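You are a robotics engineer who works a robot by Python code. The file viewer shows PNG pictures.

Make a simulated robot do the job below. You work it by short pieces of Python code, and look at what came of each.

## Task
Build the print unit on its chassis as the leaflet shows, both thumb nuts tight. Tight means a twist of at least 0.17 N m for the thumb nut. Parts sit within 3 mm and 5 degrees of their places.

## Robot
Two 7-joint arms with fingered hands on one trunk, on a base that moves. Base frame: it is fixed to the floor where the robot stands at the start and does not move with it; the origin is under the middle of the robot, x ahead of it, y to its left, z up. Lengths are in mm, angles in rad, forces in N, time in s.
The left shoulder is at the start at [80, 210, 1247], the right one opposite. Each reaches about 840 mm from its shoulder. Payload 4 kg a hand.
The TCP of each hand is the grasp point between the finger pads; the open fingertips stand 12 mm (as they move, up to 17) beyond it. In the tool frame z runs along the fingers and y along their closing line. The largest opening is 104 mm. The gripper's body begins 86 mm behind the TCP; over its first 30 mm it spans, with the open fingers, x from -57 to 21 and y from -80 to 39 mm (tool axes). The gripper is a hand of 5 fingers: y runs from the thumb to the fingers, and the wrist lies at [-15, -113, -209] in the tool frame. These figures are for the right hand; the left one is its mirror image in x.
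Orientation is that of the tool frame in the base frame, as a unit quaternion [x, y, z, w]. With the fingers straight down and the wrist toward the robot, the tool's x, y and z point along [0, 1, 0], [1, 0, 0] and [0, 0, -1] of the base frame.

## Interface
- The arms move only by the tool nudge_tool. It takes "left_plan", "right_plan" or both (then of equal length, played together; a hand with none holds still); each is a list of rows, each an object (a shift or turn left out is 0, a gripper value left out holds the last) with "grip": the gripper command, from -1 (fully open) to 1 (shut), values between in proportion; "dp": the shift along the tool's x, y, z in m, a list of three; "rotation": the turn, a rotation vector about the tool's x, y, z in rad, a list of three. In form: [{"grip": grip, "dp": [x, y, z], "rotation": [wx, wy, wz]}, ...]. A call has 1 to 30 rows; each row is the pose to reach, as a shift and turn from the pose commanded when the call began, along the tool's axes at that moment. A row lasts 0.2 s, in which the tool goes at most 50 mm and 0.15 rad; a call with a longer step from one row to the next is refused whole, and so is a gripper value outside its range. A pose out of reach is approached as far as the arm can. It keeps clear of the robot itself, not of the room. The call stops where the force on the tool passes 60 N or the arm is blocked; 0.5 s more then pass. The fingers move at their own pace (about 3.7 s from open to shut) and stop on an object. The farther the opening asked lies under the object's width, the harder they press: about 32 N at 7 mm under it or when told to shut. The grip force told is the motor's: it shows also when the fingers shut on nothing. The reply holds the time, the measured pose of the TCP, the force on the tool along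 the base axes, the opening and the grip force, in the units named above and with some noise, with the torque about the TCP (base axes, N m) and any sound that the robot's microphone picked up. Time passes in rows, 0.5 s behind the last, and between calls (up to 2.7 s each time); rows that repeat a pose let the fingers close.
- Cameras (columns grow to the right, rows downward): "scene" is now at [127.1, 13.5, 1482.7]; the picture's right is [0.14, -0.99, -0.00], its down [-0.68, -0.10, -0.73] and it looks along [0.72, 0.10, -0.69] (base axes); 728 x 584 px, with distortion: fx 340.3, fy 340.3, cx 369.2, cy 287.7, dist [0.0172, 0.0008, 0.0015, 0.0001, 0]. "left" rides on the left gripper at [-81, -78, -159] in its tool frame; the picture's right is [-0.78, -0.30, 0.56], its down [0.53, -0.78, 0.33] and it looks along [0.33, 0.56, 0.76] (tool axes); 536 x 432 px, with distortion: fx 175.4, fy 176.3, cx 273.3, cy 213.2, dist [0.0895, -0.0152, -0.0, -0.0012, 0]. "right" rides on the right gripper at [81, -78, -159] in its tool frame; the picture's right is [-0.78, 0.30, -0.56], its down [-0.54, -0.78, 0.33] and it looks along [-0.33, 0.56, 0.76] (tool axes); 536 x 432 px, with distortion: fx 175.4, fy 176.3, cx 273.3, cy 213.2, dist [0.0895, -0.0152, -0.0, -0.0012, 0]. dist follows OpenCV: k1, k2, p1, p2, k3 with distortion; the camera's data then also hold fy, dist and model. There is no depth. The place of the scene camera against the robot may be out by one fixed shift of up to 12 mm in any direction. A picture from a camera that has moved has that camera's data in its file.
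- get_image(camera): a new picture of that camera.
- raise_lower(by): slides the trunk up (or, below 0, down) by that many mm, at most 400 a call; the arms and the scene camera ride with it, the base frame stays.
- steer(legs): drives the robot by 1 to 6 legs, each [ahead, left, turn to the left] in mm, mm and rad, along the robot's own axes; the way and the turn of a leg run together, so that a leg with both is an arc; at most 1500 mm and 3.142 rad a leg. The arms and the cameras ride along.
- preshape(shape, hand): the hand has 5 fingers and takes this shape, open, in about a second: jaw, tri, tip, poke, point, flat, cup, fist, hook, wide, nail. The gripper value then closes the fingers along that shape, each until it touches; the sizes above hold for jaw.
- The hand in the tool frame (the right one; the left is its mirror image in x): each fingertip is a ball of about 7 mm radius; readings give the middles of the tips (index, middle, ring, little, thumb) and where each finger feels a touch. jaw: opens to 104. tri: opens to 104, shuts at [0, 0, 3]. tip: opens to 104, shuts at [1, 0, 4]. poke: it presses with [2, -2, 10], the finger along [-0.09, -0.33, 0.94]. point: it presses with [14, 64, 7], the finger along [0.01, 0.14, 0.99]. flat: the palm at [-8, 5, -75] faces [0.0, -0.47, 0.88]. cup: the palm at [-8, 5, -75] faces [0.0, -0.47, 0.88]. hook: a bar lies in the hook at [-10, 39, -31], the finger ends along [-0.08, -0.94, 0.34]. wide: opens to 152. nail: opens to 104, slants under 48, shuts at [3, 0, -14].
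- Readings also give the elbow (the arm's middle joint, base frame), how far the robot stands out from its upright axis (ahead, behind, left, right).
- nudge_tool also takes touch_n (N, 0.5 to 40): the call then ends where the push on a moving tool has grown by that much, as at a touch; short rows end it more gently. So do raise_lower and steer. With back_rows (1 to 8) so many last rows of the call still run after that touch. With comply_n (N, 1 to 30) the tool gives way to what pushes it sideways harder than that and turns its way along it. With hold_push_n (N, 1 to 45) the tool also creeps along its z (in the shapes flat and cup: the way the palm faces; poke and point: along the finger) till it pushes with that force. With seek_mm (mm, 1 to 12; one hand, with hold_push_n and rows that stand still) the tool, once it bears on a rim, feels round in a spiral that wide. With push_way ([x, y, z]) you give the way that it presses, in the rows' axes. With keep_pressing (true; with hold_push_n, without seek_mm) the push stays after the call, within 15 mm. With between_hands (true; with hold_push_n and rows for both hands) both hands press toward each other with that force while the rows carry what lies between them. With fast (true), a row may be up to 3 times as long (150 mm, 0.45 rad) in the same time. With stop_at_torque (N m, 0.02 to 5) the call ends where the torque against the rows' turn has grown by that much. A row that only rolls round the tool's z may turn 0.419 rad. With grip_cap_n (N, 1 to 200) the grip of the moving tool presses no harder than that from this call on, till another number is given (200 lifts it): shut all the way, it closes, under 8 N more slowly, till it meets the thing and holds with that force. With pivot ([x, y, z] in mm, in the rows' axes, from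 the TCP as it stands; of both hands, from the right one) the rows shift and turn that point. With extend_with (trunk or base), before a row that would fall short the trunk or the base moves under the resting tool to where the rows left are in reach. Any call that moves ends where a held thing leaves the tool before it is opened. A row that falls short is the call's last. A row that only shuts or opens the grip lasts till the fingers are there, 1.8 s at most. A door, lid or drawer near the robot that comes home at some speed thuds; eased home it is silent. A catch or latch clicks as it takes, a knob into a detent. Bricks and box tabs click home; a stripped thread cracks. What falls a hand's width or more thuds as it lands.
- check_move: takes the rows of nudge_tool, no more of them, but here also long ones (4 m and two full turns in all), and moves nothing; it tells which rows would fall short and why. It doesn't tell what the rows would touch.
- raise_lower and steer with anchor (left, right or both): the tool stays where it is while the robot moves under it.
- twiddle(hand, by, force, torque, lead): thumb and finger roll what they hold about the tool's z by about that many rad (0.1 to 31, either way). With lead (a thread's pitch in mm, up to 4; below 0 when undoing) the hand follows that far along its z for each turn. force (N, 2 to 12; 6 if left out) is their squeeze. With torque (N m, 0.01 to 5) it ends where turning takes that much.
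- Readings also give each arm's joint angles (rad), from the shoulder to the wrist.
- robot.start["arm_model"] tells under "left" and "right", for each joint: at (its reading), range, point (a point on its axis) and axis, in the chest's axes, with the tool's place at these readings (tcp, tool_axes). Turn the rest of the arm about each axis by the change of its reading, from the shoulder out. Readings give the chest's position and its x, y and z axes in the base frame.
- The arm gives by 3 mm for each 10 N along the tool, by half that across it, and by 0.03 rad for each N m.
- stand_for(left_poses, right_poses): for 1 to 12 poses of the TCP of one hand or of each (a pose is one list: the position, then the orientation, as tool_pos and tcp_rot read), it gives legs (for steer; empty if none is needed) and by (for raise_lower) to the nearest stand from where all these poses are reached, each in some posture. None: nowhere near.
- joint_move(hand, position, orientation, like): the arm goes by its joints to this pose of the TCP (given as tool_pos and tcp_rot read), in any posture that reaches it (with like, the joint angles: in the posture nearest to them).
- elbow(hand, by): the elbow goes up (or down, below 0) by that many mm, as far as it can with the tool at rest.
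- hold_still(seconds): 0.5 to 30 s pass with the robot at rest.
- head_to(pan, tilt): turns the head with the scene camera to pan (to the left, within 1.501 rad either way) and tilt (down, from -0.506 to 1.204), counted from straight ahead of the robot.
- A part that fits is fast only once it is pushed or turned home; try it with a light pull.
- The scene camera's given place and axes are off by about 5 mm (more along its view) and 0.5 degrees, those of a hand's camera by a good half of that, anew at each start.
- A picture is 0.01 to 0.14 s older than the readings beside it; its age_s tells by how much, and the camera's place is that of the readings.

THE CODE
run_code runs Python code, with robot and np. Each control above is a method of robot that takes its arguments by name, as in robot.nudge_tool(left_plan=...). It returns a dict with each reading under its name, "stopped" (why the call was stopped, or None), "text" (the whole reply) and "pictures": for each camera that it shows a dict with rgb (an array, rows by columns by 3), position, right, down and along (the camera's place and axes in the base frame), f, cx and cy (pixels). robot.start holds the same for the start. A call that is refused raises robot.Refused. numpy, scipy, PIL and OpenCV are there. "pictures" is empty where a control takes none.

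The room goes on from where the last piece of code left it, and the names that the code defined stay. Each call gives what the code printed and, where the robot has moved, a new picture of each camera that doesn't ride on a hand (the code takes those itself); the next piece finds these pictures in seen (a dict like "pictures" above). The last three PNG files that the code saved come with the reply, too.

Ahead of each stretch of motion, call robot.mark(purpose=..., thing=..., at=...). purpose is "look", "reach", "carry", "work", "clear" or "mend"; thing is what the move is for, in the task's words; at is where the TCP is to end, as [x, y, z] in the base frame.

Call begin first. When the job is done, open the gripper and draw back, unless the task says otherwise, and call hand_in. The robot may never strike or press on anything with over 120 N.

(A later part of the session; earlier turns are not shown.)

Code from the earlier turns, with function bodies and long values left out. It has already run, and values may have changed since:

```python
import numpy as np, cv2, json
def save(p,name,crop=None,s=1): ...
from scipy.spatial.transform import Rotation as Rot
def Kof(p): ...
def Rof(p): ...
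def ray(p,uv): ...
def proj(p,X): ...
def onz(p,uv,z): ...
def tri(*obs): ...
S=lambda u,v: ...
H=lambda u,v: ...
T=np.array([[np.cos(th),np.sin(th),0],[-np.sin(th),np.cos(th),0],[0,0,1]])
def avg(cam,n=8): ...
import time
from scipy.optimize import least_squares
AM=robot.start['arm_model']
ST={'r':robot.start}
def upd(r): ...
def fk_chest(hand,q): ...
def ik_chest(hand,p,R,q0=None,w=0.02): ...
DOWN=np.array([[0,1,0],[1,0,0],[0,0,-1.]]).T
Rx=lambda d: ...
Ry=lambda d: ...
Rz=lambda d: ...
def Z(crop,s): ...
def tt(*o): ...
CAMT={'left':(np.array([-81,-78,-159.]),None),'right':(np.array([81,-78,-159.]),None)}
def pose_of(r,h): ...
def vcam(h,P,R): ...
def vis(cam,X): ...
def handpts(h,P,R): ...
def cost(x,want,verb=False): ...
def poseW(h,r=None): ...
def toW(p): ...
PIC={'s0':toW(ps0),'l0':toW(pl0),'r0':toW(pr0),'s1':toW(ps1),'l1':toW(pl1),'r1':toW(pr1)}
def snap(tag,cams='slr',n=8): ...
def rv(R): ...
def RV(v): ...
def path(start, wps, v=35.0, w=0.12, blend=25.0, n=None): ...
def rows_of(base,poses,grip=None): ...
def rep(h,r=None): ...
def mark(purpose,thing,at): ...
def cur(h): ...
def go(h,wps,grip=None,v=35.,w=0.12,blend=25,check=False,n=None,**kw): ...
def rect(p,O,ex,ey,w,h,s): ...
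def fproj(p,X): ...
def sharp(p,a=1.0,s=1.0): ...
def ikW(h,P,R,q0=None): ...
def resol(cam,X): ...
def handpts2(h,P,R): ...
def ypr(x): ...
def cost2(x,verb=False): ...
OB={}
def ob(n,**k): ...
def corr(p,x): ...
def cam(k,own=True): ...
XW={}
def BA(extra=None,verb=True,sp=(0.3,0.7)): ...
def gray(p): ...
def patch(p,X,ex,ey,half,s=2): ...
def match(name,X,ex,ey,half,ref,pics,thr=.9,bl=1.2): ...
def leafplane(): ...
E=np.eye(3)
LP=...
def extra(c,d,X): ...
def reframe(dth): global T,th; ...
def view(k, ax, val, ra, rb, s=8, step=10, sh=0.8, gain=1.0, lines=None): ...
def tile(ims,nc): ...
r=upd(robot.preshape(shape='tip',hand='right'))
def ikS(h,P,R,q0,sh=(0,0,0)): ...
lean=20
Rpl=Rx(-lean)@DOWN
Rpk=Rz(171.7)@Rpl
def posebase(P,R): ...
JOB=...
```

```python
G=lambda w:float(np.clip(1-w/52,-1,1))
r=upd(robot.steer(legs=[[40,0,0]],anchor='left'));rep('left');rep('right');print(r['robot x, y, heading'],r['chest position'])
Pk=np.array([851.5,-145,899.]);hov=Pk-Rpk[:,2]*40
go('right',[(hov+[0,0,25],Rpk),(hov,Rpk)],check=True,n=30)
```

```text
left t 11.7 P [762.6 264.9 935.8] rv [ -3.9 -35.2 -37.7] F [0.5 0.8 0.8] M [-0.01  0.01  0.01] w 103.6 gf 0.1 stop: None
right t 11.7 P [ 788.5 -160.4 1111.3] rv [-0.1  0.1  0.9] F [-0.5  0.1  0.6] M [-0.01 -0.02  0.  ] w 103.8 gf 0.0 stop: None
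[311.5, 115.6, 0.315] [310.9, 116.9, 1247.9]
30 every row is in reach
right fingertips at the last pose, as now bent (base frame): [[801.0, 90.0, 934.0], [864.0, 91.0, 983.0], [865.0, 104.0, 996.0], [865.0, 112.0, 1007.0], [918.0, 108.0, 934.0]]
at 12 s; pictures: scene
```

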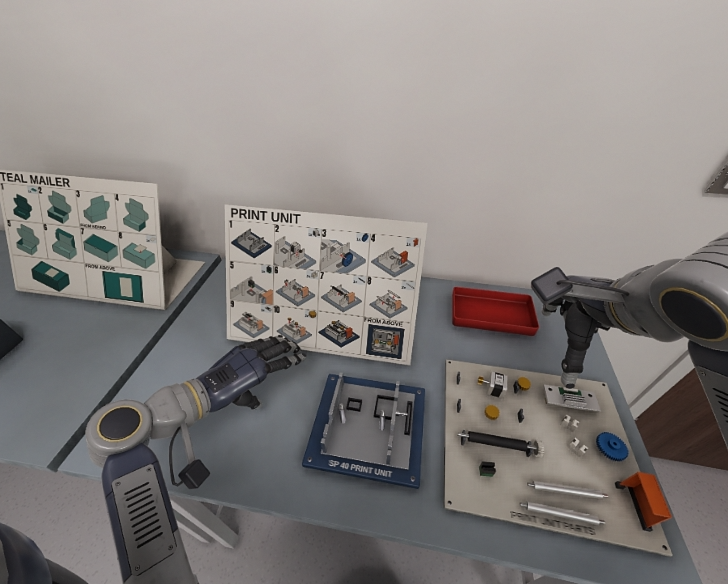

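```python
snap('6','slr',8)
c0=cur('right');f=.58;mid=(c0[0]*(1-f)+hov*f,RV(rv(Rpk@c0[1].T)*f)@c0[1])
go('right',[mid],grip=G(48),w=.135);snap('7','slr',8)
go('right',[(hov,Rpk)],w=.135);snap('8','slr',8)
print(ST['r']['right_fingertips'],ST['r']['right_joint angles'])
save(sharp(PIC['r7']),'a.png',(0,100,400,432),4);save(sharp(PIC['r8']),'b.png',(0,100,400,432),4);save(tile([cv2.resize(sharp(PIC[k])['rgb'][250:420,460:620],None,fx=5,fy=5,interpolation=cv2.INTER_CUBIC) for k in('s7','s8')],2),'c.png')
```

```text
right t 15.6 P [ 823.  -159.5 1007.7] rv [ -1.1 -17.4  98.2] F [-0.   0.2  0.5] M [-0.02 -0.02 -0.03] w 45.8 gf 0.0 stop: None
   | right joints allow a turn about the tool's z of: [2.618, -2.094]
right t 18.5 P [ 851.1 -159.4  938.6] rv [ -1.8 -30.  169.3] F [-0.2  0.4 -0.1] M [-0.03 -0.01 -0.01] w 45.8 gf 0.0 stop: None
   | right joints allow a turn about the tool's z of: [5.411, -0.175]
[[-0.3, 31.1, 3.4], [-8.6, -3.5, -47.0], [-24.7, -7.9, -55.3], [-35.6, -8.4, -61.7], [0.6, -31.7, 3.3]] [0.426, 1.257, -1.255, 0.686, 1.684, -2.004, -2.773]
at 18 s; pictures: scene, a.png, b.png, c.png
```

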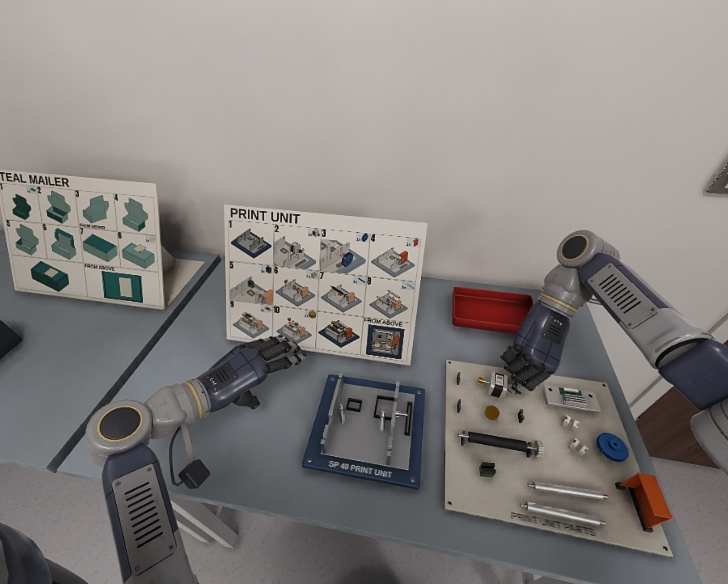

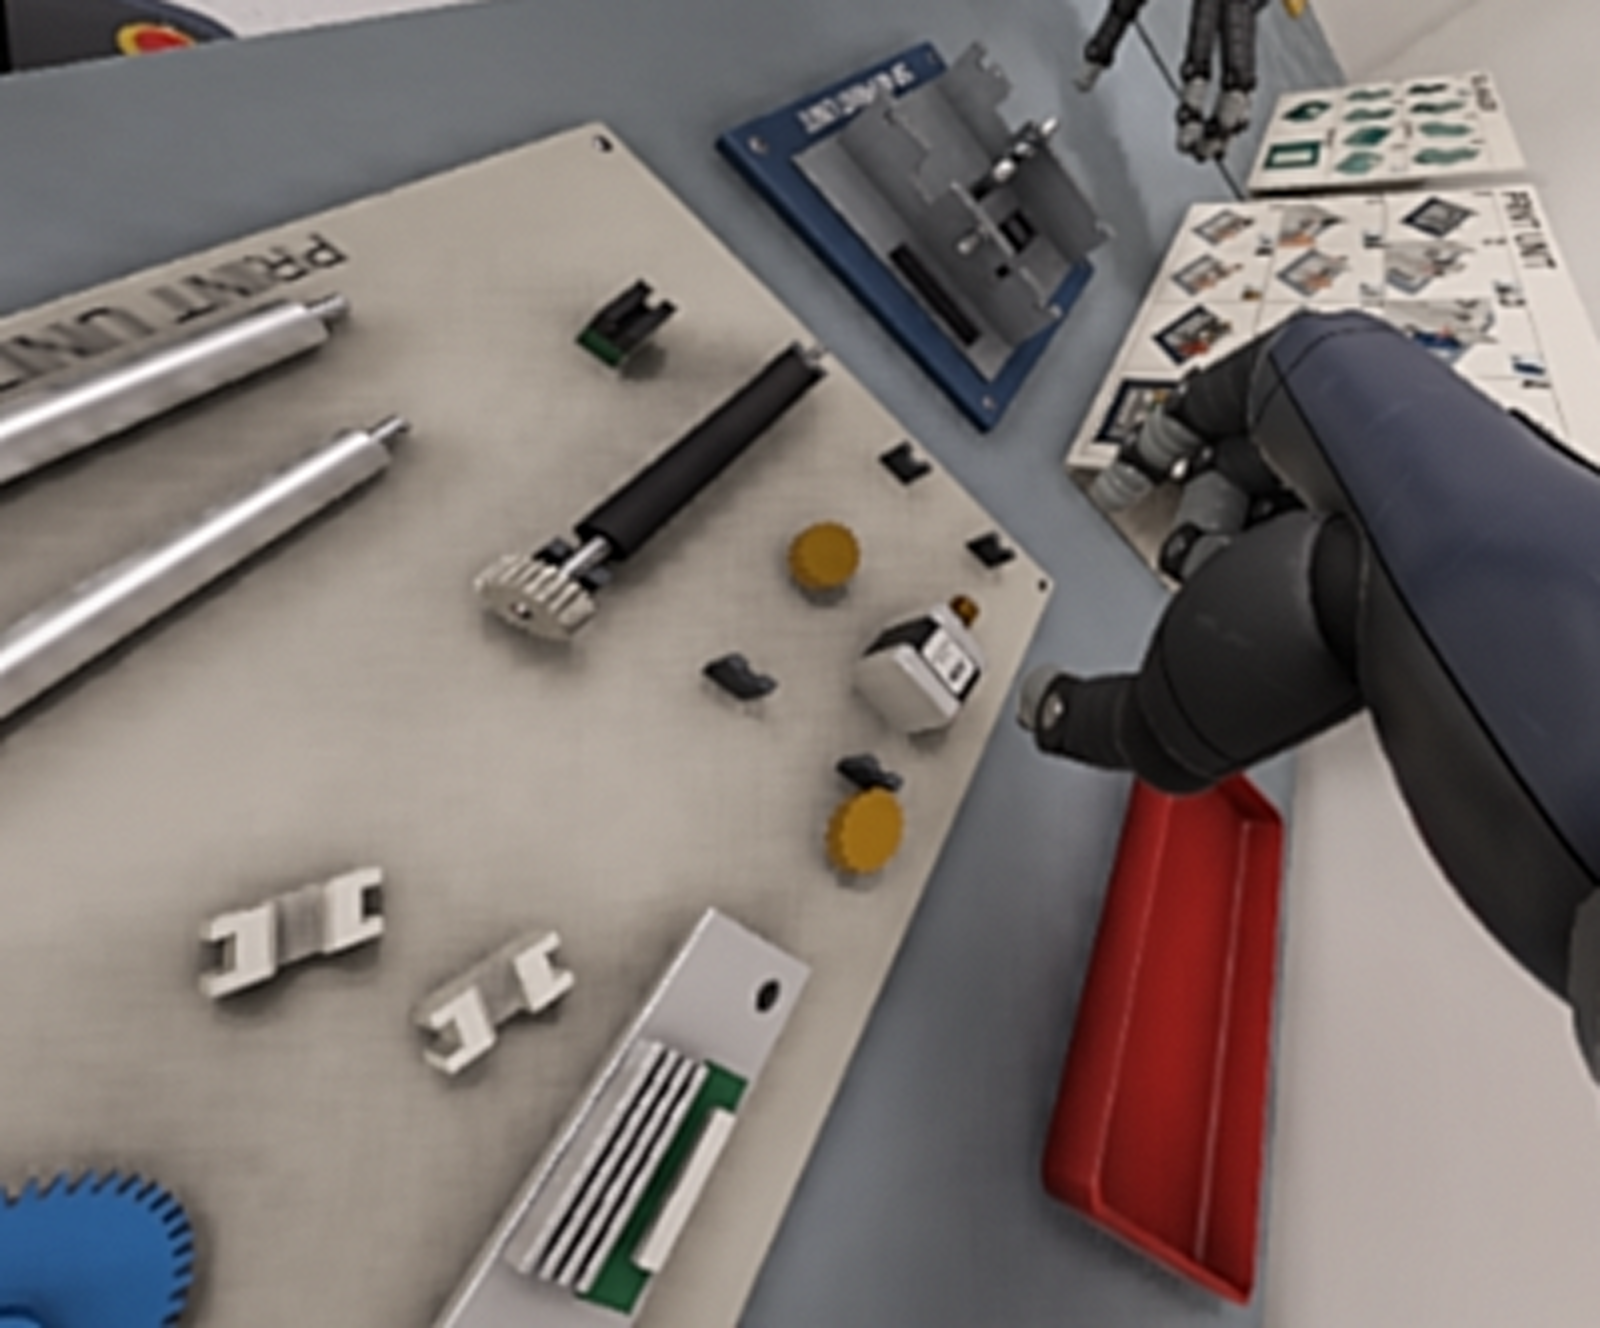

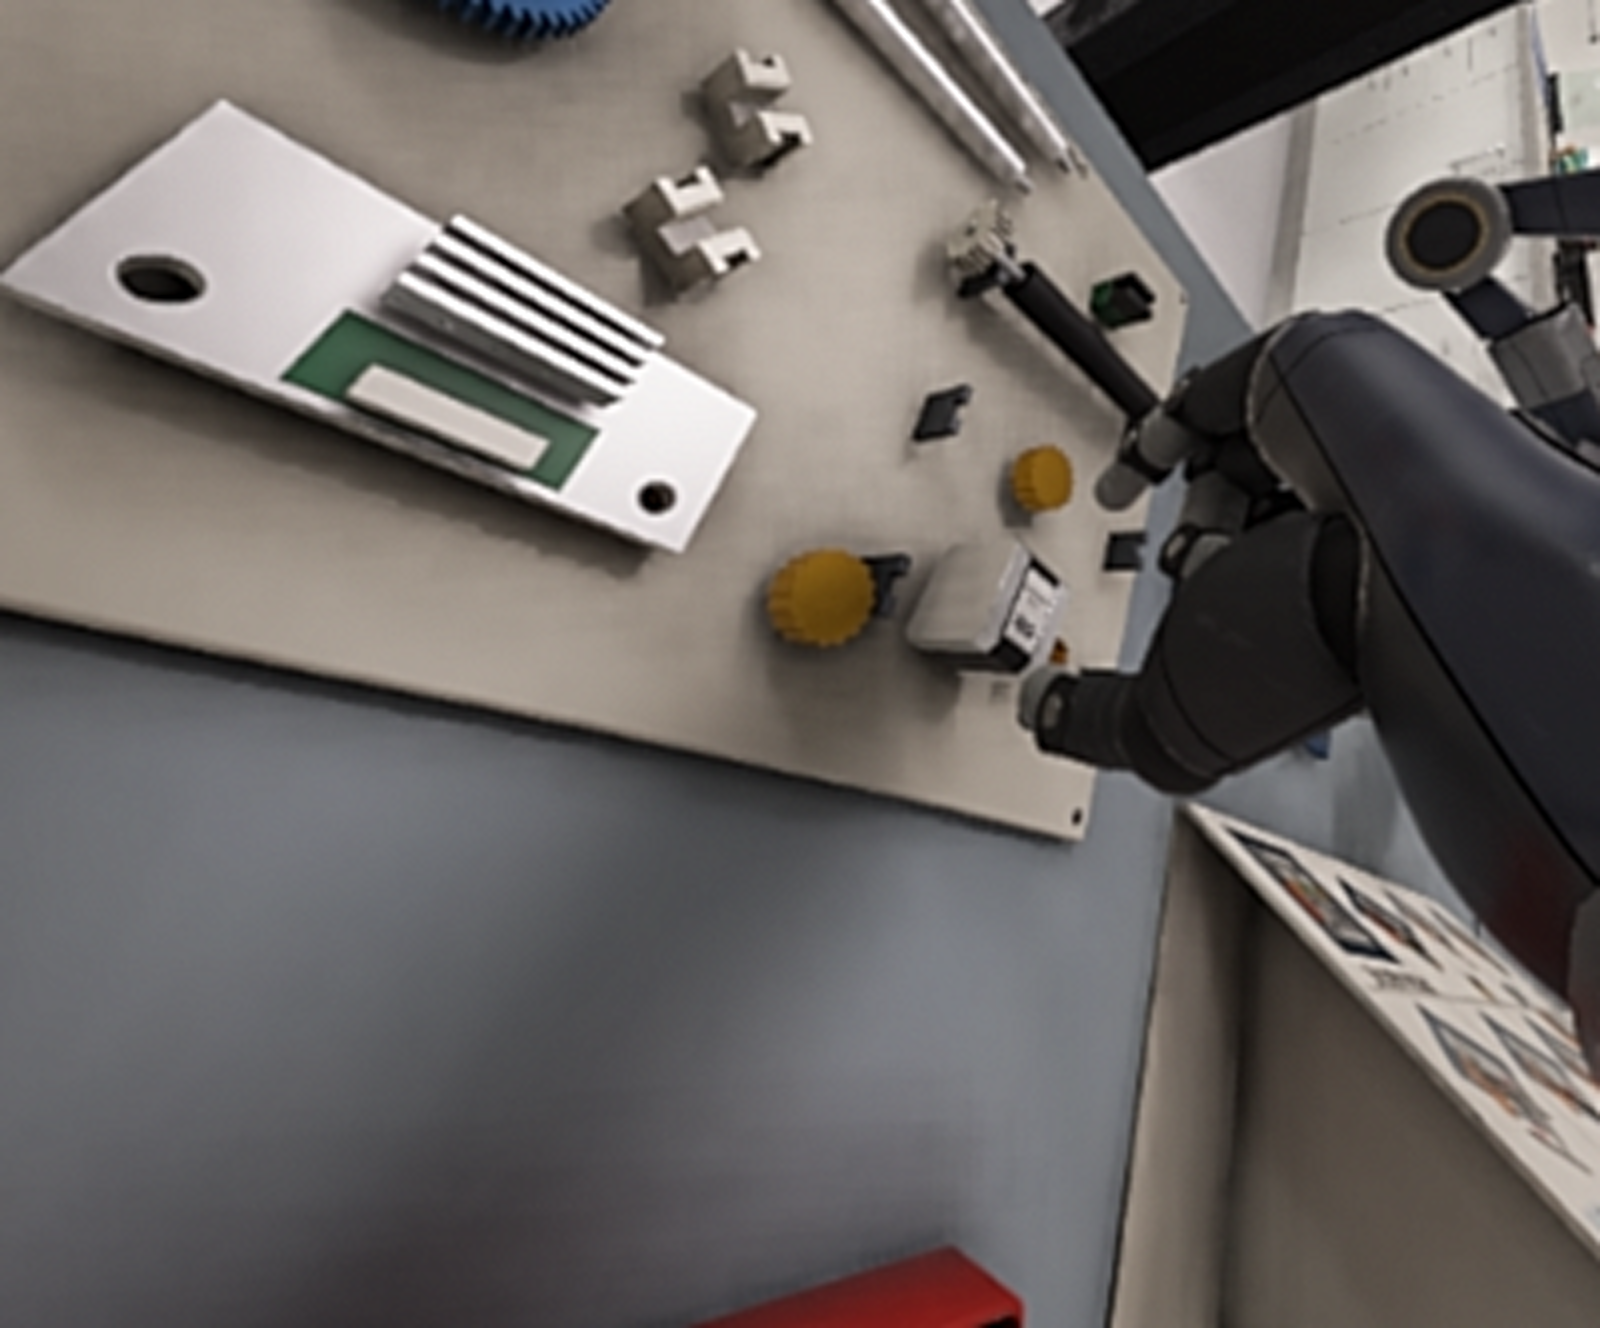

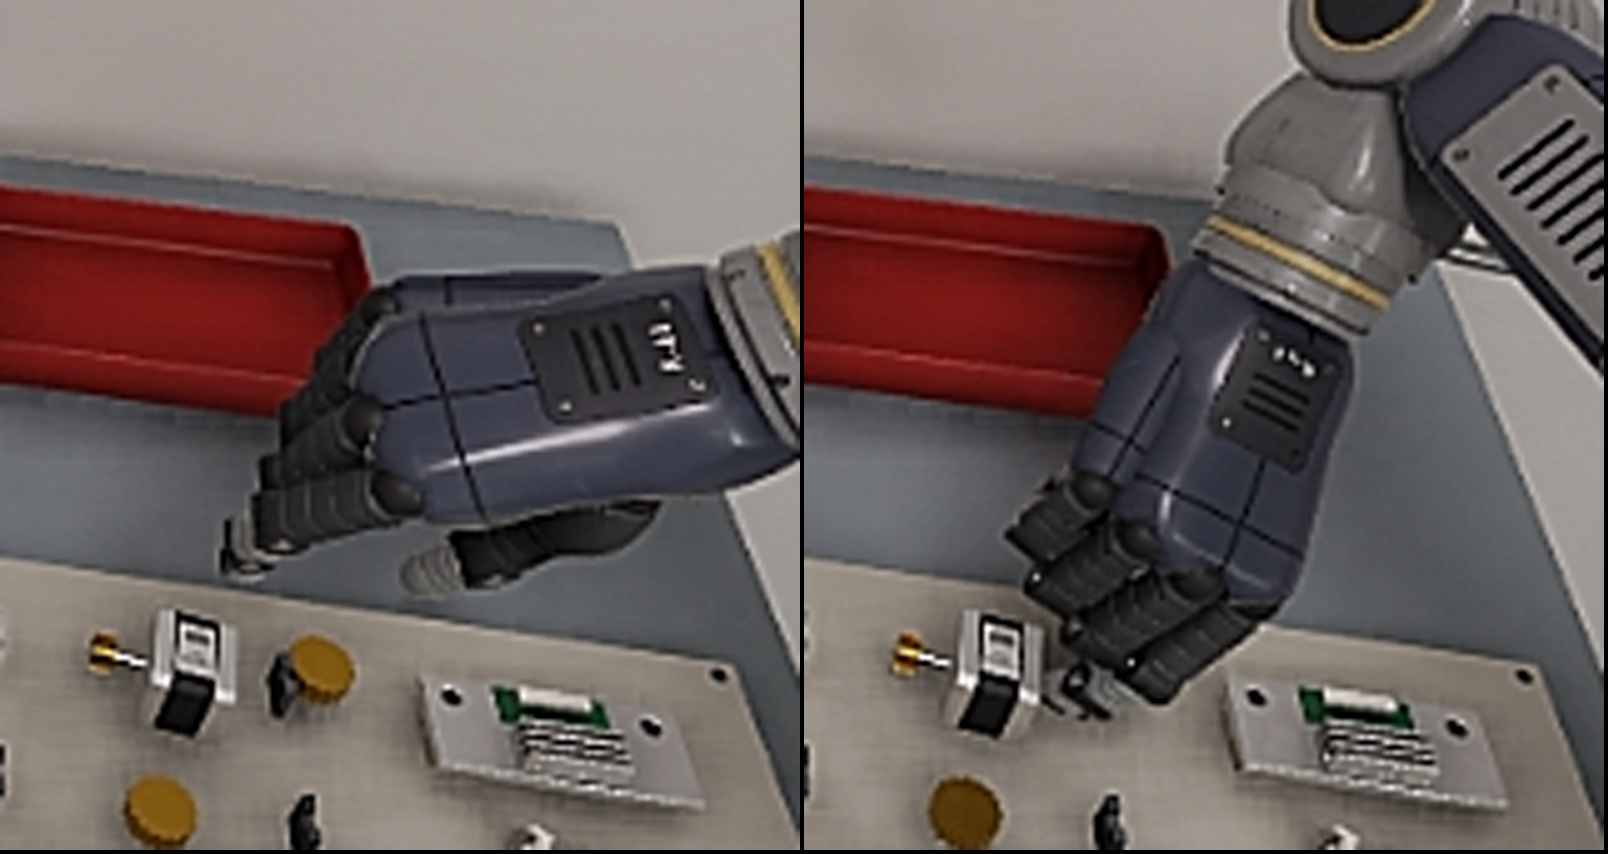

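```python
FE={}
O,ex,ey=leafplane()
for i,(a,b) in enumerate(LP):FE['_L%d'%i]=(ex,ey,20,'s4',.93,1.2)
for n,ref in (('cBL','l3'),('cBR','r1'),('cFR','r1'),('cFL','l4'),('bBL','r1'),('bFL','r1'),('bFR','s1'),('bBR','s1')):FE[n]=(E[0],E[1],6,ref,.75,1.0)
for n in('_t1','_t2','_t3','_t4'):FE[n]=(E[0],E[1],9,'s4',.85,.8)
def addpics(pics):
    for n,(ex,ey,h,ref,thr,bl) in FE.items():
        if n not in XW:continue
        X=XW[n];o,d=ray(cam(ref),OB[n][ref]);nn=np.cross(ex,ey);X=o+d*((X-o)@nn)/(d@nn)
        m=match('',X,ex,ey,h,ref,pics,thr,bl)
        if m:OB[n].update({k:v for k,v in m.items() if k!=ref})
Q=Z((0,100),4)
ob('bFL',r7=Q(601,144),r8=Q(1182,298));ob('bBL',r7=Q(1043,584),r8=Q(1076,817));ob('cFR',r7=Q(757,145));ob('cBR',r7=Q(988,402));ob('cFL',r7=Q(929,58))
S5=Z((460,250),5)
ob('hL',r7=Q(768,995),r8=Q(657,497),s7=S5(451,696),s8=S5(1254-804,696));ob('hR',r8=Q(161,279),s7=S5(652,726),s8=S5(1454-804,727))
ob('mot',r7=Q(952,661),r8=Q(1031,611),s7=S5(200,640),s8=S5(1003-804,640))
ob('conL',r7=Q(736,1113),r8=Q(527,471));ob('conR',r7=Q(656,1272),r8=Q(348,393))
for k in('s2',):
    for n in OB: 
        if n!='LTL':OB[n].pop(k,None)
del OB['_L11'];del FE['_L11']
addpics(['r6','r7','r8','s7','s8','l8'])
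t=time.time();BA(extra);print(time.time()-t)
for k in ('r5','r6','r7','r8'):
    P,R=poseW('right',PIC[k]['st']);print(R.T@(PIC[k]['position']-P),rv(R.T@Rof(PIC[k])@CAMT['right'][1].T),PIC[k]['position']-P-R@CAMT['right'][0])
```

```text
s [-4.76 -4.67  0.91 -0.98 -9.94 -6.98] [0.97 1.28 1.28 1.55 1.42 0.96]
l [-0.5   2.13  0.79 -1.41  0.38 -4.95] [0.81 0.75 0.8  1.46 1.02 0.92]
r [-1.74  0.57  1.15 -6.08 -0.52  2.59] [0.84 0.57 0.9  1.38 1.16 1.06]
l0 4 rms 0.51 [-0.19  0.6  -0.93  0.07 -1.1  -0.33]
l1 16 rms 0.28 [ 0.14 -0.09 -0.19  0.3   0.67  0.29]
l2 12 rms 0.15 [ 0.07  0.2   0.21 -0.49 -0.04 -0.16]
l3 17 rms 0.16 [-0.38 -0.14 -0.12  0.46 -0.74  0.03]
l4 13 rms 0.21 [-0.22 -0.19  0.17  0.2  -0.55 -0.34]
l8 9 rms 0.12 [ 0.4   0.22 -0.04 -0.5   0.7   0.1 ]
r0 6 rms 0.2 [ 0.94 -0.63 -0.96  0.92  0.18 -0.97]
r1 12 rms 0.37 [ 0.01  0.05 -0.09 -0.07  0.07 -0.2 ]
r6 10 rms 0.18 [-0.22 -0.1   0.11  0.01 -0.25  0.36]
r7 12 rms 0.21 [ 0.03  0.24 -0.01 -0.4   0.04 -0.05]
r8 7 rms 0.23 [ 0.12 -0.16  0.03  0.3   0.12 -0.02]
s0 4 rms 0.06 [-0.06  0.03  0.1  -0.09 -0.07 -0.46]
s1 25 rms 0.17 [-0.01  0.01  0.03 -0.04  0.04  0.  ]
s2 1 rms 0.11 [-0.02  0.   -0.01 -0.   -0.11 -0.03]
s4 25 rms 0.16 [ 0.03  0.01 -0.01  0.01  0.04  0.04]
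s7 27 rms 0.19 [ 0.   -0.02  0.    0.04 -0.04 -0.  ]
s8 28 rms 0.19 [-0.01 -0.01 -0.02 -0.01  0.02 -0.03]
bBL [902.1 -55.1 868.4] [0.3 0.3 0.9]
bFL [638.3 -54.8 868.4] [0.4 0.4 0.9]
bFR [ 638.1 -358.7  868.4] [0.5 0.6 0.9]
bBR [ 901.8 -358.9  868.3] [0.5 0.5 0.9]
cBL [819.5 180.4 871.1] [0.4 0.4 0.9]
cBR [819.4   5.3 871.1] [0.3 0.3 0.9]
cFR [661.    5.5 871. ] [0.4 0.3 0.9]
cFL [661.2 180.5 871.1] [0.4 0.4 0.9]
LTR [1032.5   28.  1124.5] [0.9 0.6 1. ]
LBR [884.4  26.7 863.1] [0.7 0.6 1.1]
LTL [1032.1  445.5 1124.6] [1.9 1.3 1. ]
LBL [885.1 447.6 863.1] [1.5 1.1 1.1]
hL [ 864.1 -245.7  881.3] [0.5 0.4 1.2]
hR [ 864.1 -317.8  881.6] [0.5 0.5 1.4]
mot [ 854.8 -144.6  905.2] [0.6 0.6 1.2]
conL [ 870.4 -268.4  884.4] [0.5 0.5 1.4]
conR [ 869.8 -294.8  885.7] [0.5 0.5 1.4]
3.3643290996551514
[  79.923  -78.781 -159.267] [ 0.002 -0.003  0.   ] [-0.762 -1.09   0.269]
[  79.701  -78.941 -159.066] [ 0.    -0.003 -0.002] [-0.921 -1.313  0.069]
[  80.797  -78.897 -159.89 ] [ 0.    -0.003 -0.003] [ 0.184 -1.013  0.759]
[  80.917  -78.263 -159.155] [ 0.002 -0.003 -0.004] [ 0.264 -0.013  0.173]
at 18 s; pictures: none, as the robot has not moved
```

```python
from scipy.ndimage import gaussian_filter1d
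CT={}
def setCT():
    for h in('left','right'):
        cs=[];rs=[]
        for k,p in PIC.items():
            if k[0]==h[0] and 'st' in p:
                P,R=poseW(h,p['st']);cs.append(R.T@(p['position']-P));rs.append(R.T@Rof(p))
        CT[h]=(np.mean(cs,0),Rot.from_matrix(rs).mean().as_matrix());print(h,len(cs),CT[h][0],np.std(cs,0))
setCT()
def tcp(p):
    p=PIC[p] if isinstance(p,str) else p
    c,M=CT[p['cam']];R=Rof(p)@M.T;return p['position']-R@c,R
def cur(h):
    p=toW(robot.get_image(camera=h)['pictures'][h]);p['cam']=h;return tcp(p)
def earclip(P):
    P=np.array(P,float);I=list(range(len(P)));out=[]
    cr=lambda a,b,c:(b[0]-a[0])*(c[1]-a[1])-(b[1]-a[1])*(c[0]-a[0])
    sg=np.sign(sum(cr(P[0],P[i],P[i+1]) for i in range(1,len(P)-1)))
    while len(I)>3:
        for j in range(len(I)):
            a,b,c=I[j-1],I[j],I[(j+1)%len(I)]
            if sg*cr(P[a],P[b],P[c])<=1e-9:continue
            if any(sg*cr(P[a],P[b],P[k])>=-1e-9 and sg*cr(P[b],P[c],P[k])>=-1e-9 and sg*cr(P[c],P[a],P[k])>=-1e-9 for k in I if k not in(a,b,c)):continue
            out.append((a,b,c));I.pop(j);break
        else:I.pop(0)
    return out+[tuple(I)]
def prism(poly,ax,lo,hi,smooth=False,fit=True):
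    P=np.array(poly,float);n=len(P);return dict(V=np.r_[np.insert(P,ax,lo,1),np.insert(P,ax,hi,1)],n=n,poly=P,smooth=smooth,fit=fit)
def box(u,v,z,**k): return prism([(u[0],v[0]),(u[1],v[0]),(u[1],v[1]),(u[0],v[1])],2,z[0],z[1],**k)
_a=np.arange(24)*np.pi/12
def cyl(c,r,ax,lo,hi,**k): return prism(np.c_[c[0]+r*np.cos(_a),c[1]+r*np.sin(_a)],ax,lo,hi,True,**k)
def place(M,P,R): return [dict(m,V=m['V']@R.T+P) for m in M]
def rod(a,b,r,**k):
    a=np.array(a,float);d=np.array(b)-a;L=np.linalg.norm(d);R=Rot.align_vectors([d/L],[[0,0,1]])[0].as_matrix();return place([cyl((0,0),r,2,0,L,**k)],a,R)[0]
def tris(M):
    o=[]
    for m in M:
        n=m['n'];cap=[(0,i,i+1) for i in range(1,n-1)] if m['smooth'] or n==4 else earclip(m['poly']);cap=np.array(cap)
        i=np.arange(n);j=(i+1)%n;o.append(m['V'][np.r_[cap,cap+n,np.c_[i,j,j+n],np.c_[i,j+n,i+n]]])
    return np.concatenate(o)
def hidden(c,X,TR,eps=.35):
    out=np.zeros(len(X),bool);e1=TR[:,1]-TR[:,0];e2=TR[:,2]-TR[:,0];s=c-TR[:,0];q=np.cross(s,e1);N=np.cross(e2,e1);U=np.cross(e2,s);tn=(e2*q).sum(1)
    for i in range(0,len(X),1000):
        d=X[i:i+1000]-c;L=np.linalg.norm(d,axis=1,keepdims=True);d=d/L;det=d@N.T;det[np.abs(det)<1e-9]=1e-9
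        u=d@U.T/det;v=d@q.T/det;t=tn/det;out[i:i+1000]=((u>=0)&(v>=0)&(u+v<=1)&(t>0)&(t<L-eps)).any(1)
    return out
def samples(M,p,occ=(),ds=1.2):
    A=[];Bq=[];F=[];off=0;c=p['position']
    for m in M:
        n=m['n'];V=m['V'];ed=[(i,(i+1)%n) for i in range(n)];ed+=[(a+n,b+n) for a,b in ed]
        if m['smooth']:
            i=np.arange(n);j=(i+1)%n;fr=(np.cross(V[j]-V[i],V[i+n]-V[i])*(c-V[i])).sum(1)>0;ed+=[(i,i+n) for i in range(n) if fr[i]!=fr[i-1]]
        else:ed+=[(i,i+n) for i in range(n)]
        if m['fit']:
            for a,b in ed:
                L=np.linalg.norm(V[a]-V[b])
                if L<.3:continue
                k=max(1,int(L/ds));A+=[a+off]*k;Bq+=[b+off]*k;F+=list((np.arange(k)+.5)/k)
        off+=2*n
    A=np.array(A);Bq=np.array(Bq);F=np.array(F)[:,None];V=np.concatenate([m['V'] for m in M]);X=V[A]*(1-F)+V[Bq]*F
    uv=fproj(p,X);h,w=p['rgb'].shape[:2];ok=(uv>2).all(1)&(uv[:,0]<w-3)&(uv[:,1]<h-3);ok&=~hidden(c,X,tris(list(M)+list(occ)))
    return A[ok],Bq[ok],F[ok]
def efit(fn,x0,sig,keys,occ=(),it=8,rng_=(2.,1.),verb=True,gmin=5,shift=0.15):
    names=list(sig);x=dict(x0);P={k:cam(k) for k in keys};IM={k:np.sqrt(P[k]['rgb'].astype(np.float32)+20)*22 for k in keys};s0=np.array([sig[n] for n in names]);sh=np.zeros(2*len(keys))
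    for i in range(it):
        M=fn(x);V=np.concatenate([m['V'] for m in M]);D=[];rg=rng_[0] if i<it//2 else rng_[1];ts=np.arange(-rg-.5,rg+.51,.125)
        for k in keys:
            p=P[k];a,b,f=samples(M,p,occ(k) if callable(occ) else occ)
            if len(a)==0:D.append(None);continue
            X=V[a]*(1-f)+V[b]*f;d=V[b]-V[a];L=np.linalg.norm(d,axis=1,keepdims=True);d=d/L*np.minimum(L,1.2)
            uv=fproj(p,X);t=fproj(p,X+d)-uv;ln=np.linalg.norm(t,axis=1);nr=np.c_[-t[:,1],t[:,0]]/(ln[:,None]+1e-9)
            g=(uv[:,None]+ts[None,:,None]*nr[:,None]).astype(np.float32);pr=cv2.remap(IM[k],g[...,0],g[...,1],cv2.INTER_CUBIC)
            gr=np.linalg.norm(gaussian_filter1d(pr,2.5,axis=1,order=1,mode='nearest'),axis=2)*8/1.73
            pk=(gr[:,1:-1]>=gr[:,:-2])&(gr[:,1:-1]>=gr[:,2:])&(np.abs(ts[1:-1])<=rg);sc=pk*gr[:,1:-1]*np.exp(-.5*(ts[1:-1]/rg)**2);j=sc.argmax(1)+1;gm=gr[np.arange(len(j)),j]*(sc.max(1)>0)
            w=np.sqrt(np.minimum(ln,1.5))*np.clip((gm-gmin*.5)/25,0,1)**.5*(gm>gmin);D.append((p,a,b,f,uv+ts[j][:,None]*nr,nr,w))
        def res(z):
            V=np.concatenate([m['V'] for m in fn({**x,**dict(zip(names,z))})]);r=[(z[:len(names)]-[x0[n] for n in names])/s0,z[len(names):]/shift]
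            for j,q in enumerate(D):
                if q is None:continue
                p,a,b,f,tg,nr,w=q;e=((fproj(p,V[a]*(1-f)+V[b]*f)+z[len(names)+2*j:len(names)+2*j+2]-tg)*nr).sum(1)/.35;r.append(.6*w*np.sign(e)*np.sqrt(np.log1p(e*e)))
            return np.concatenate(r)
        s=least_squares(res,np.r_[[x[n] for n in names],sh],diff_step=None,max_nfev=6);x.update(zip(names,s.x));sh=s.x[len(names):]
    sd=np.sqrt(np.diag(np.linalg.inv(s.jac.T@s.jac)))
    if verb:print(' '.join('%s=%.2f(%.2f)'%(n,x[n],e) for n,e in zip(names,sd)))
    return x
def over(k,M,occ=(),size=600,ctr=None,half=None,gain=1.15,extra=(),al=.6):
    # upright virtual view centred on the model
    p=sharp(cam(k),.8);V=np.concatenate([m['V'] for m in M]) if M else None
    ctr=(V.min(0)+V.max(0))/2 if ctr is None else np.array(ctr,float);half=half or np.linalg.norm(V-ctr,axis=1).max()*1.1
    z=ctr-p['position'];L=np.linalg.norm(z);z/=L;x=np.cross(z,E[2]);x/=np.linalg.norm(x);y=np.cross(z,x);s=size/2/half
    im=rect(p,ctr-half*x-half*y,x,y,2*half+1e-6,2*half+1e-6,s);im=(255*(im/255.)**(1/gain)).astype(np.uint8);ov=im.copy();oc=list(occ(k) if callable(occ) else occ)
    for MM,col,o2 in((M,(0,255,0),list(extra)),(extra,(255,0,255),list(M))):
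        if not MM:continue
        MM=[dict(m,fit=True) for m in MM];V=np.concatenate([m['V'] for m in MM]);a,b,f=samples(MM,p,oc+o2,ds=max(.4,6/s));X=V[a]*(1-f)+V[b]*f-p['position']
        for q in np.c_[X@x,X@y]/(X@z)[:,None]*L*s+size/2:cv2.circle(ov,(int(q[0]*16),int(q[1]*16)),14,col,-1,cv2.LINE_AA,4)
    im=cv2.addWeighted(im,1-al,ov,al,0);cv2.putText(im,k,(5,18),0,.6,(255,255,0),1,cv2.LINE_AA);return im
def PR(x): return np.array([x['u'],x['v'],x['z']]),RV(np.radians([x.get('rx',0),x.get('ry',0),0]))@Rz(x.get('yaw',0))
def motorM(x):
    h=x['h'];c=x['c'];L=x['L'];b=x['b'];oc=lambda h,c:[(-h+c,-h),(h-c,-h),(h,-h+c),(h,h-c),(h-c,h),(-h+c,h),(-h,h-c),(-h,-h+c)]
    return place([prism(oc(h,c),1,-L,-b),prism(oc(h-.2,c),1,-b,b),prism(oc(h,c),1,b,L),cyl((0,0),2.5,1,-x['p0'],-L,fit=False),cyl((0,0),x['pr'],1,-x['p1'],-x['p0'])],*PR(x))
xm=dict(u=852,v=-142.5,z=886,yaw=171.7,h=17.5,c=3,L=14,b=7.5,p0=26,p1=35,pr=7)
xm=efit(motorM,xm,dict(u=3,v=3,z=2,yaw=5,h=1,c=1,L=1,b=1,p0=2,p1=2,pr=1),['s4','s7','r6','r7','r8','l4'])
save(tile([over(k,motorM(xm),size=500) for k in('s7','r6','r7','r8','l4','r0')],3),'a.png')
```

```text
left 6 [ -82.266  -78.671 -159.972] [0.355 0.709 0.319]
right 4 [  80.334  -78.72  -159.344] [0.53  0.271 0.323]
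u=853.68(0.12) v=-143.64(0.14) z=885.87(0.19) yaw=171.90(0.24) h=17.55(0.08) c=4.69(0.15) L=15.00(0.10) b=7.11(0.07) p0=27.73(0.38) p1=35.28(0.28) pr=5.79(0.18)
at 18 s; pictures: a.png
```

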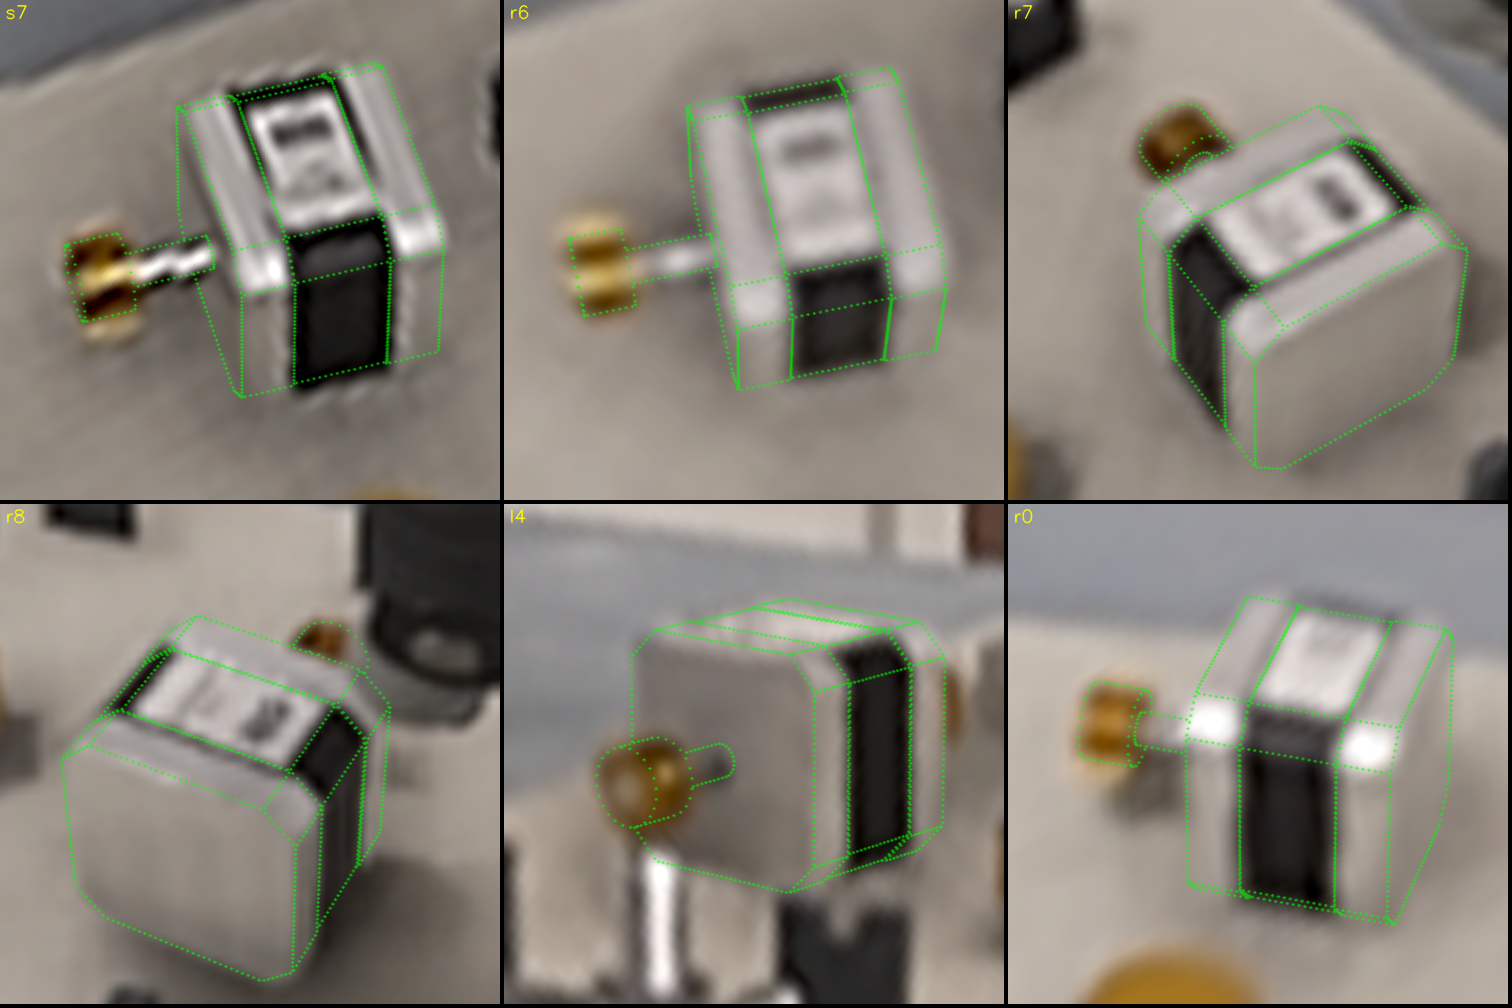

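```python
def ring(u,v,a,b,t,z0,z1):
    e=1e-3
    return prism([(u-a-t,v-b-t),(u+a+t,v-b-t),(u+a+t,v+b+t),(u-a-t,v+b+t),(u-a-t,v-b-t+e),(u-a,v-b+e),(u-a,v+b),(u+a,v+b),(u+a,v-b),(u-a,v-b)],2,z0,z1)
def chassisM(x):
    f,t=x['zf'],x['zt'];M=[]
    def wall(ns):
        P=[(x['u0'],f),(x['u0'],t)]
        for c,w,z in ns:P+=[(c-w,t),(c-w,z),(c+w,z),(c+w,t)]
        return P+[(x['u1'],t),(x['u1'],f)]
    n1=(x['nf'],x['nw'],x['nz']);n2=(x['nb'],x['bw'],x['bz']);n3=(x['mu'],x['mw'],x['mz']);n4=(x['nr'],x['nw'],x['nz'])
    M+=[prism(wall([n1,n2,n4]),1,x['vl']-x['wt'],x['vl']+x['wt']),prism(wall([n1,n2,n3,n4]),1,x['vr']-x['wt'],x['vr']+x['wt'])]
    for v in(x['p1'],x['p2']):M+=[cyl((x['pu'],v),x['pr'],2,f,x['pz']),cyl((x['pu'],v),x['sr'],2,x['pz'],x['sz'])]
    M+=[ring(x['mu'],x['mv'],x['ma'],x['mb'],x['t'],f,f+x['mh']),ring(x['su'],x['sv'],x['sa'],x['sb'],x['t'],f,f+x['sh']),ring(x['cu'],x['cv'],x['ca'],x['cb'],x['t'],f,f+x['ch'])]
    M+=[cyl((x['gu'],x['gz']),x['gr0'],1,x['gv0'],x['vr']-x['wt']),cyl((x['gu'],x['gz']),x['gr'],1,x['gv1'],x['gv0'])]
    return M
xc=dict(zf=876.3,zt=914.8,u0=674.3,u1=808.8,nf=685.3,nw=3,nz=907,nb=715.3,bw=8.5,bz=897,mu=772.2,mw=3.7,mz=889,nr=798.3,vl=157.8,vr=48,wt=3,p1=139.5,p2=66.5,pu=734.8,pr=5,pz=925,sr=2.5,sz=936.4,mv=67.5,ma=18,mb=15.5,t=2.5,mh=5,su=768.3,sv=126.2,sa=7.5,sb=10.5,sh=5,cu=760,cv=21.3,ca=28,cb=2,ch=5,gu=748.6,gz=909.5,gr0=4,gv0=36.5,gr=2.5,gv1=23.5)
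t=time.time()
xc=efit(chassisM,xc,{k:1. for k in xc},['s4','s7','l1','r1','r6','r7','l4','l3','l8'],it=6,rng_=(1.2,.9),gmin=4);print(time.time()-t)
CH=chassisM(xc)
save(tile([over(k,CH,size=800,half=85) for k in('s7','r6','r7','l8')],2),'a.png')
```

```text
zf=876.04(0.10) zt=915.18(0.08) u0=674.42(0.04) u1=809.08(0.11) nf=685.26(0.06) nw=3.22(0.05) nz=906.64(0.14) nb=715.10(0.06) bw=8.74(0.05) bz=897.35(0.12) mu=771.95(0.08) mw=4.06(0.11) mz=888.50(0.41) nr=798.33(0.11) vl=157.76(0.06) vr=48.00(0.06) wt=3.16(0.02) p1=138.86(0.09) p2=66.98(0.09) pu=734.37(0.06) pr=5.03(0.04) pz=925.91(0.13) sr=1.90(0.06) sz=936.63(0.19) mv=66.63(0.10) ma=18.03(0.05) mb=15.36(0.08) t=2.83(0.04) mh=6.16(0.09) su=767.50(0.08) sv=124.89(0.08) sa=7.38(0.05) sb=10.50(0.06) sh=6.11(0.11) cu=759.61(0.13) cv=21.25(0.08) ca=27.56(0.12) cb=1.87(0.04) ch=1.48(0.17) gu=748.69(0.11) gz=910.95(0.20) gr0=1.74(0.12) gv0=35.02(0.24) gr=1.82(0.10) gv1=24.56(0.23)
8.067846536636353
at 18 s; pictures: a.png
```

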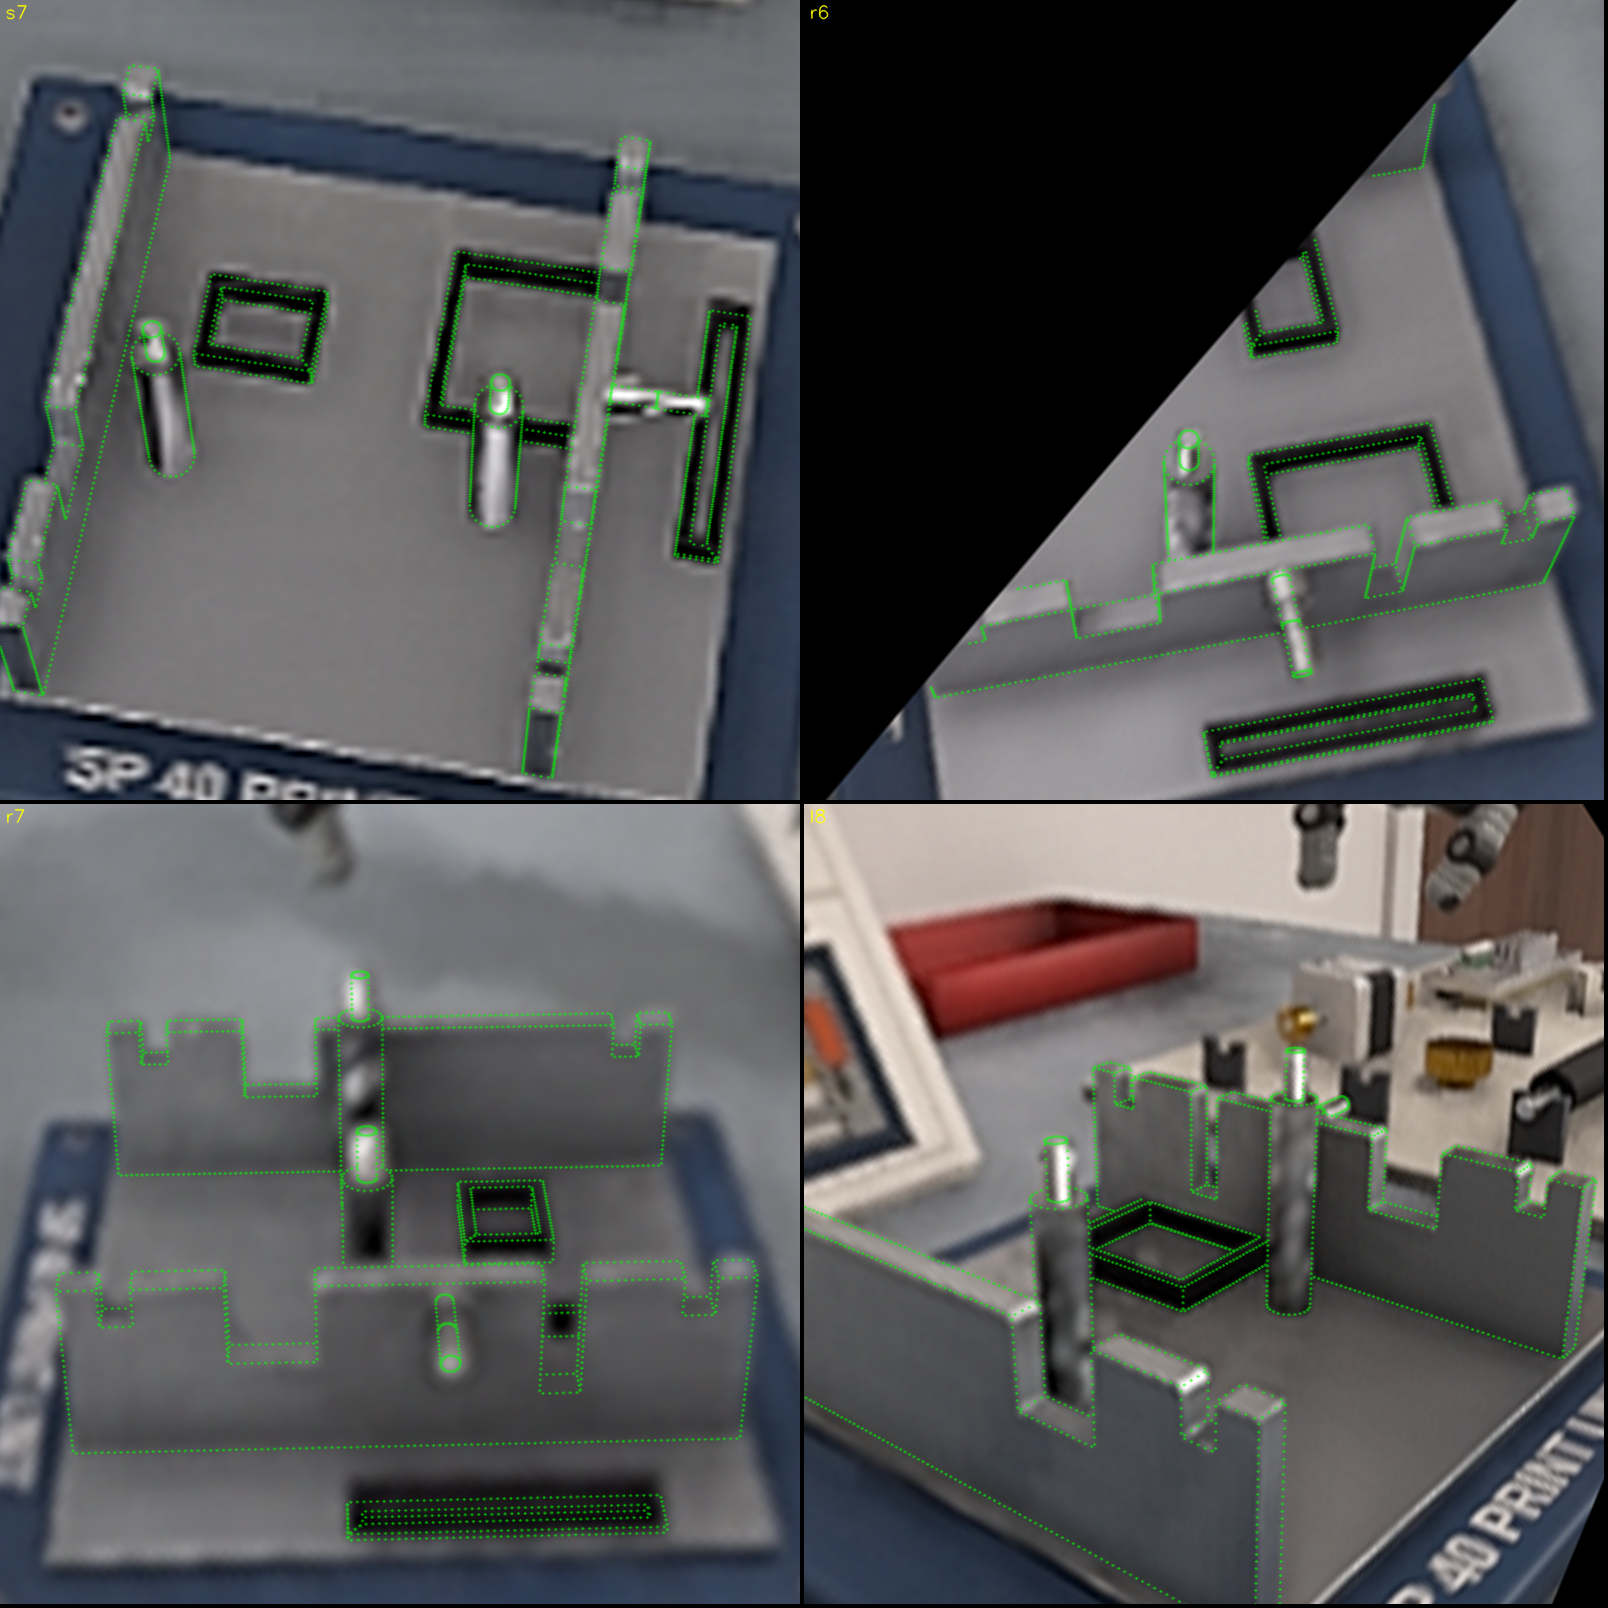

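```python
xc.update(ch=6,cv=20.8,cb=1.8,gr0=4,gr=2.5,gz=909,gv0=36.5,sr=2.5)
xc=efit(chassisM,xc,dict(cu=1,cv=1,ca=1,cb=.5,ch=.3),['s4','s7','l1','r1','r6','r7','r0'],it=4,rng_=(1.2,.9),gmin=4);CH=chassisM(xc)
def balls(k,r=7):
    st=PIC[k]['st'];P,R=tcp('r'+k[1:]) if 'r'+k[1:] in PIC else poseW('right',st);c=cam(k)['position'];o=[]
    for i in(0,4):
        X=P+R@st['right_fingertips'][i];d=(X-c)/np.linalg.norm(X-c);o.append(rod(X,X+d*.05,r))
    return o
P7,R7=tcp('r7')
for nm,a,b in(('thumb IP screw',Q(1050,709),S5(503,581)),('index PIP',Q(1185,378),S5(283,545)),('index DIP',Q(1130,440),S5(237,573))):
    X,e=tri((cam('r7'),a),(cam('s7'),b));print(nm,R7.T@(X-P7),e)
save(tile([over(k,balls(k),size=520,half=55) for k in('r7','s7','l7','r8','s8','l8')],3),'a.png')
```

```text
cu=759.47(0.11) cv=21.37(0.04) ca=27.42(0.11) cb=1.87(0.03) ch=4.71(0.14)
thumb IP screw [  9.296 -41.557 -20.611] [0.3, 0.3]
index PIP [ 12.234  42.514 -38.261] [0.2, 0.2]
index DIP [ 7.29  40.009 -6.892] [1.6, 1.6]
at 18 s; pictures: a.png
```

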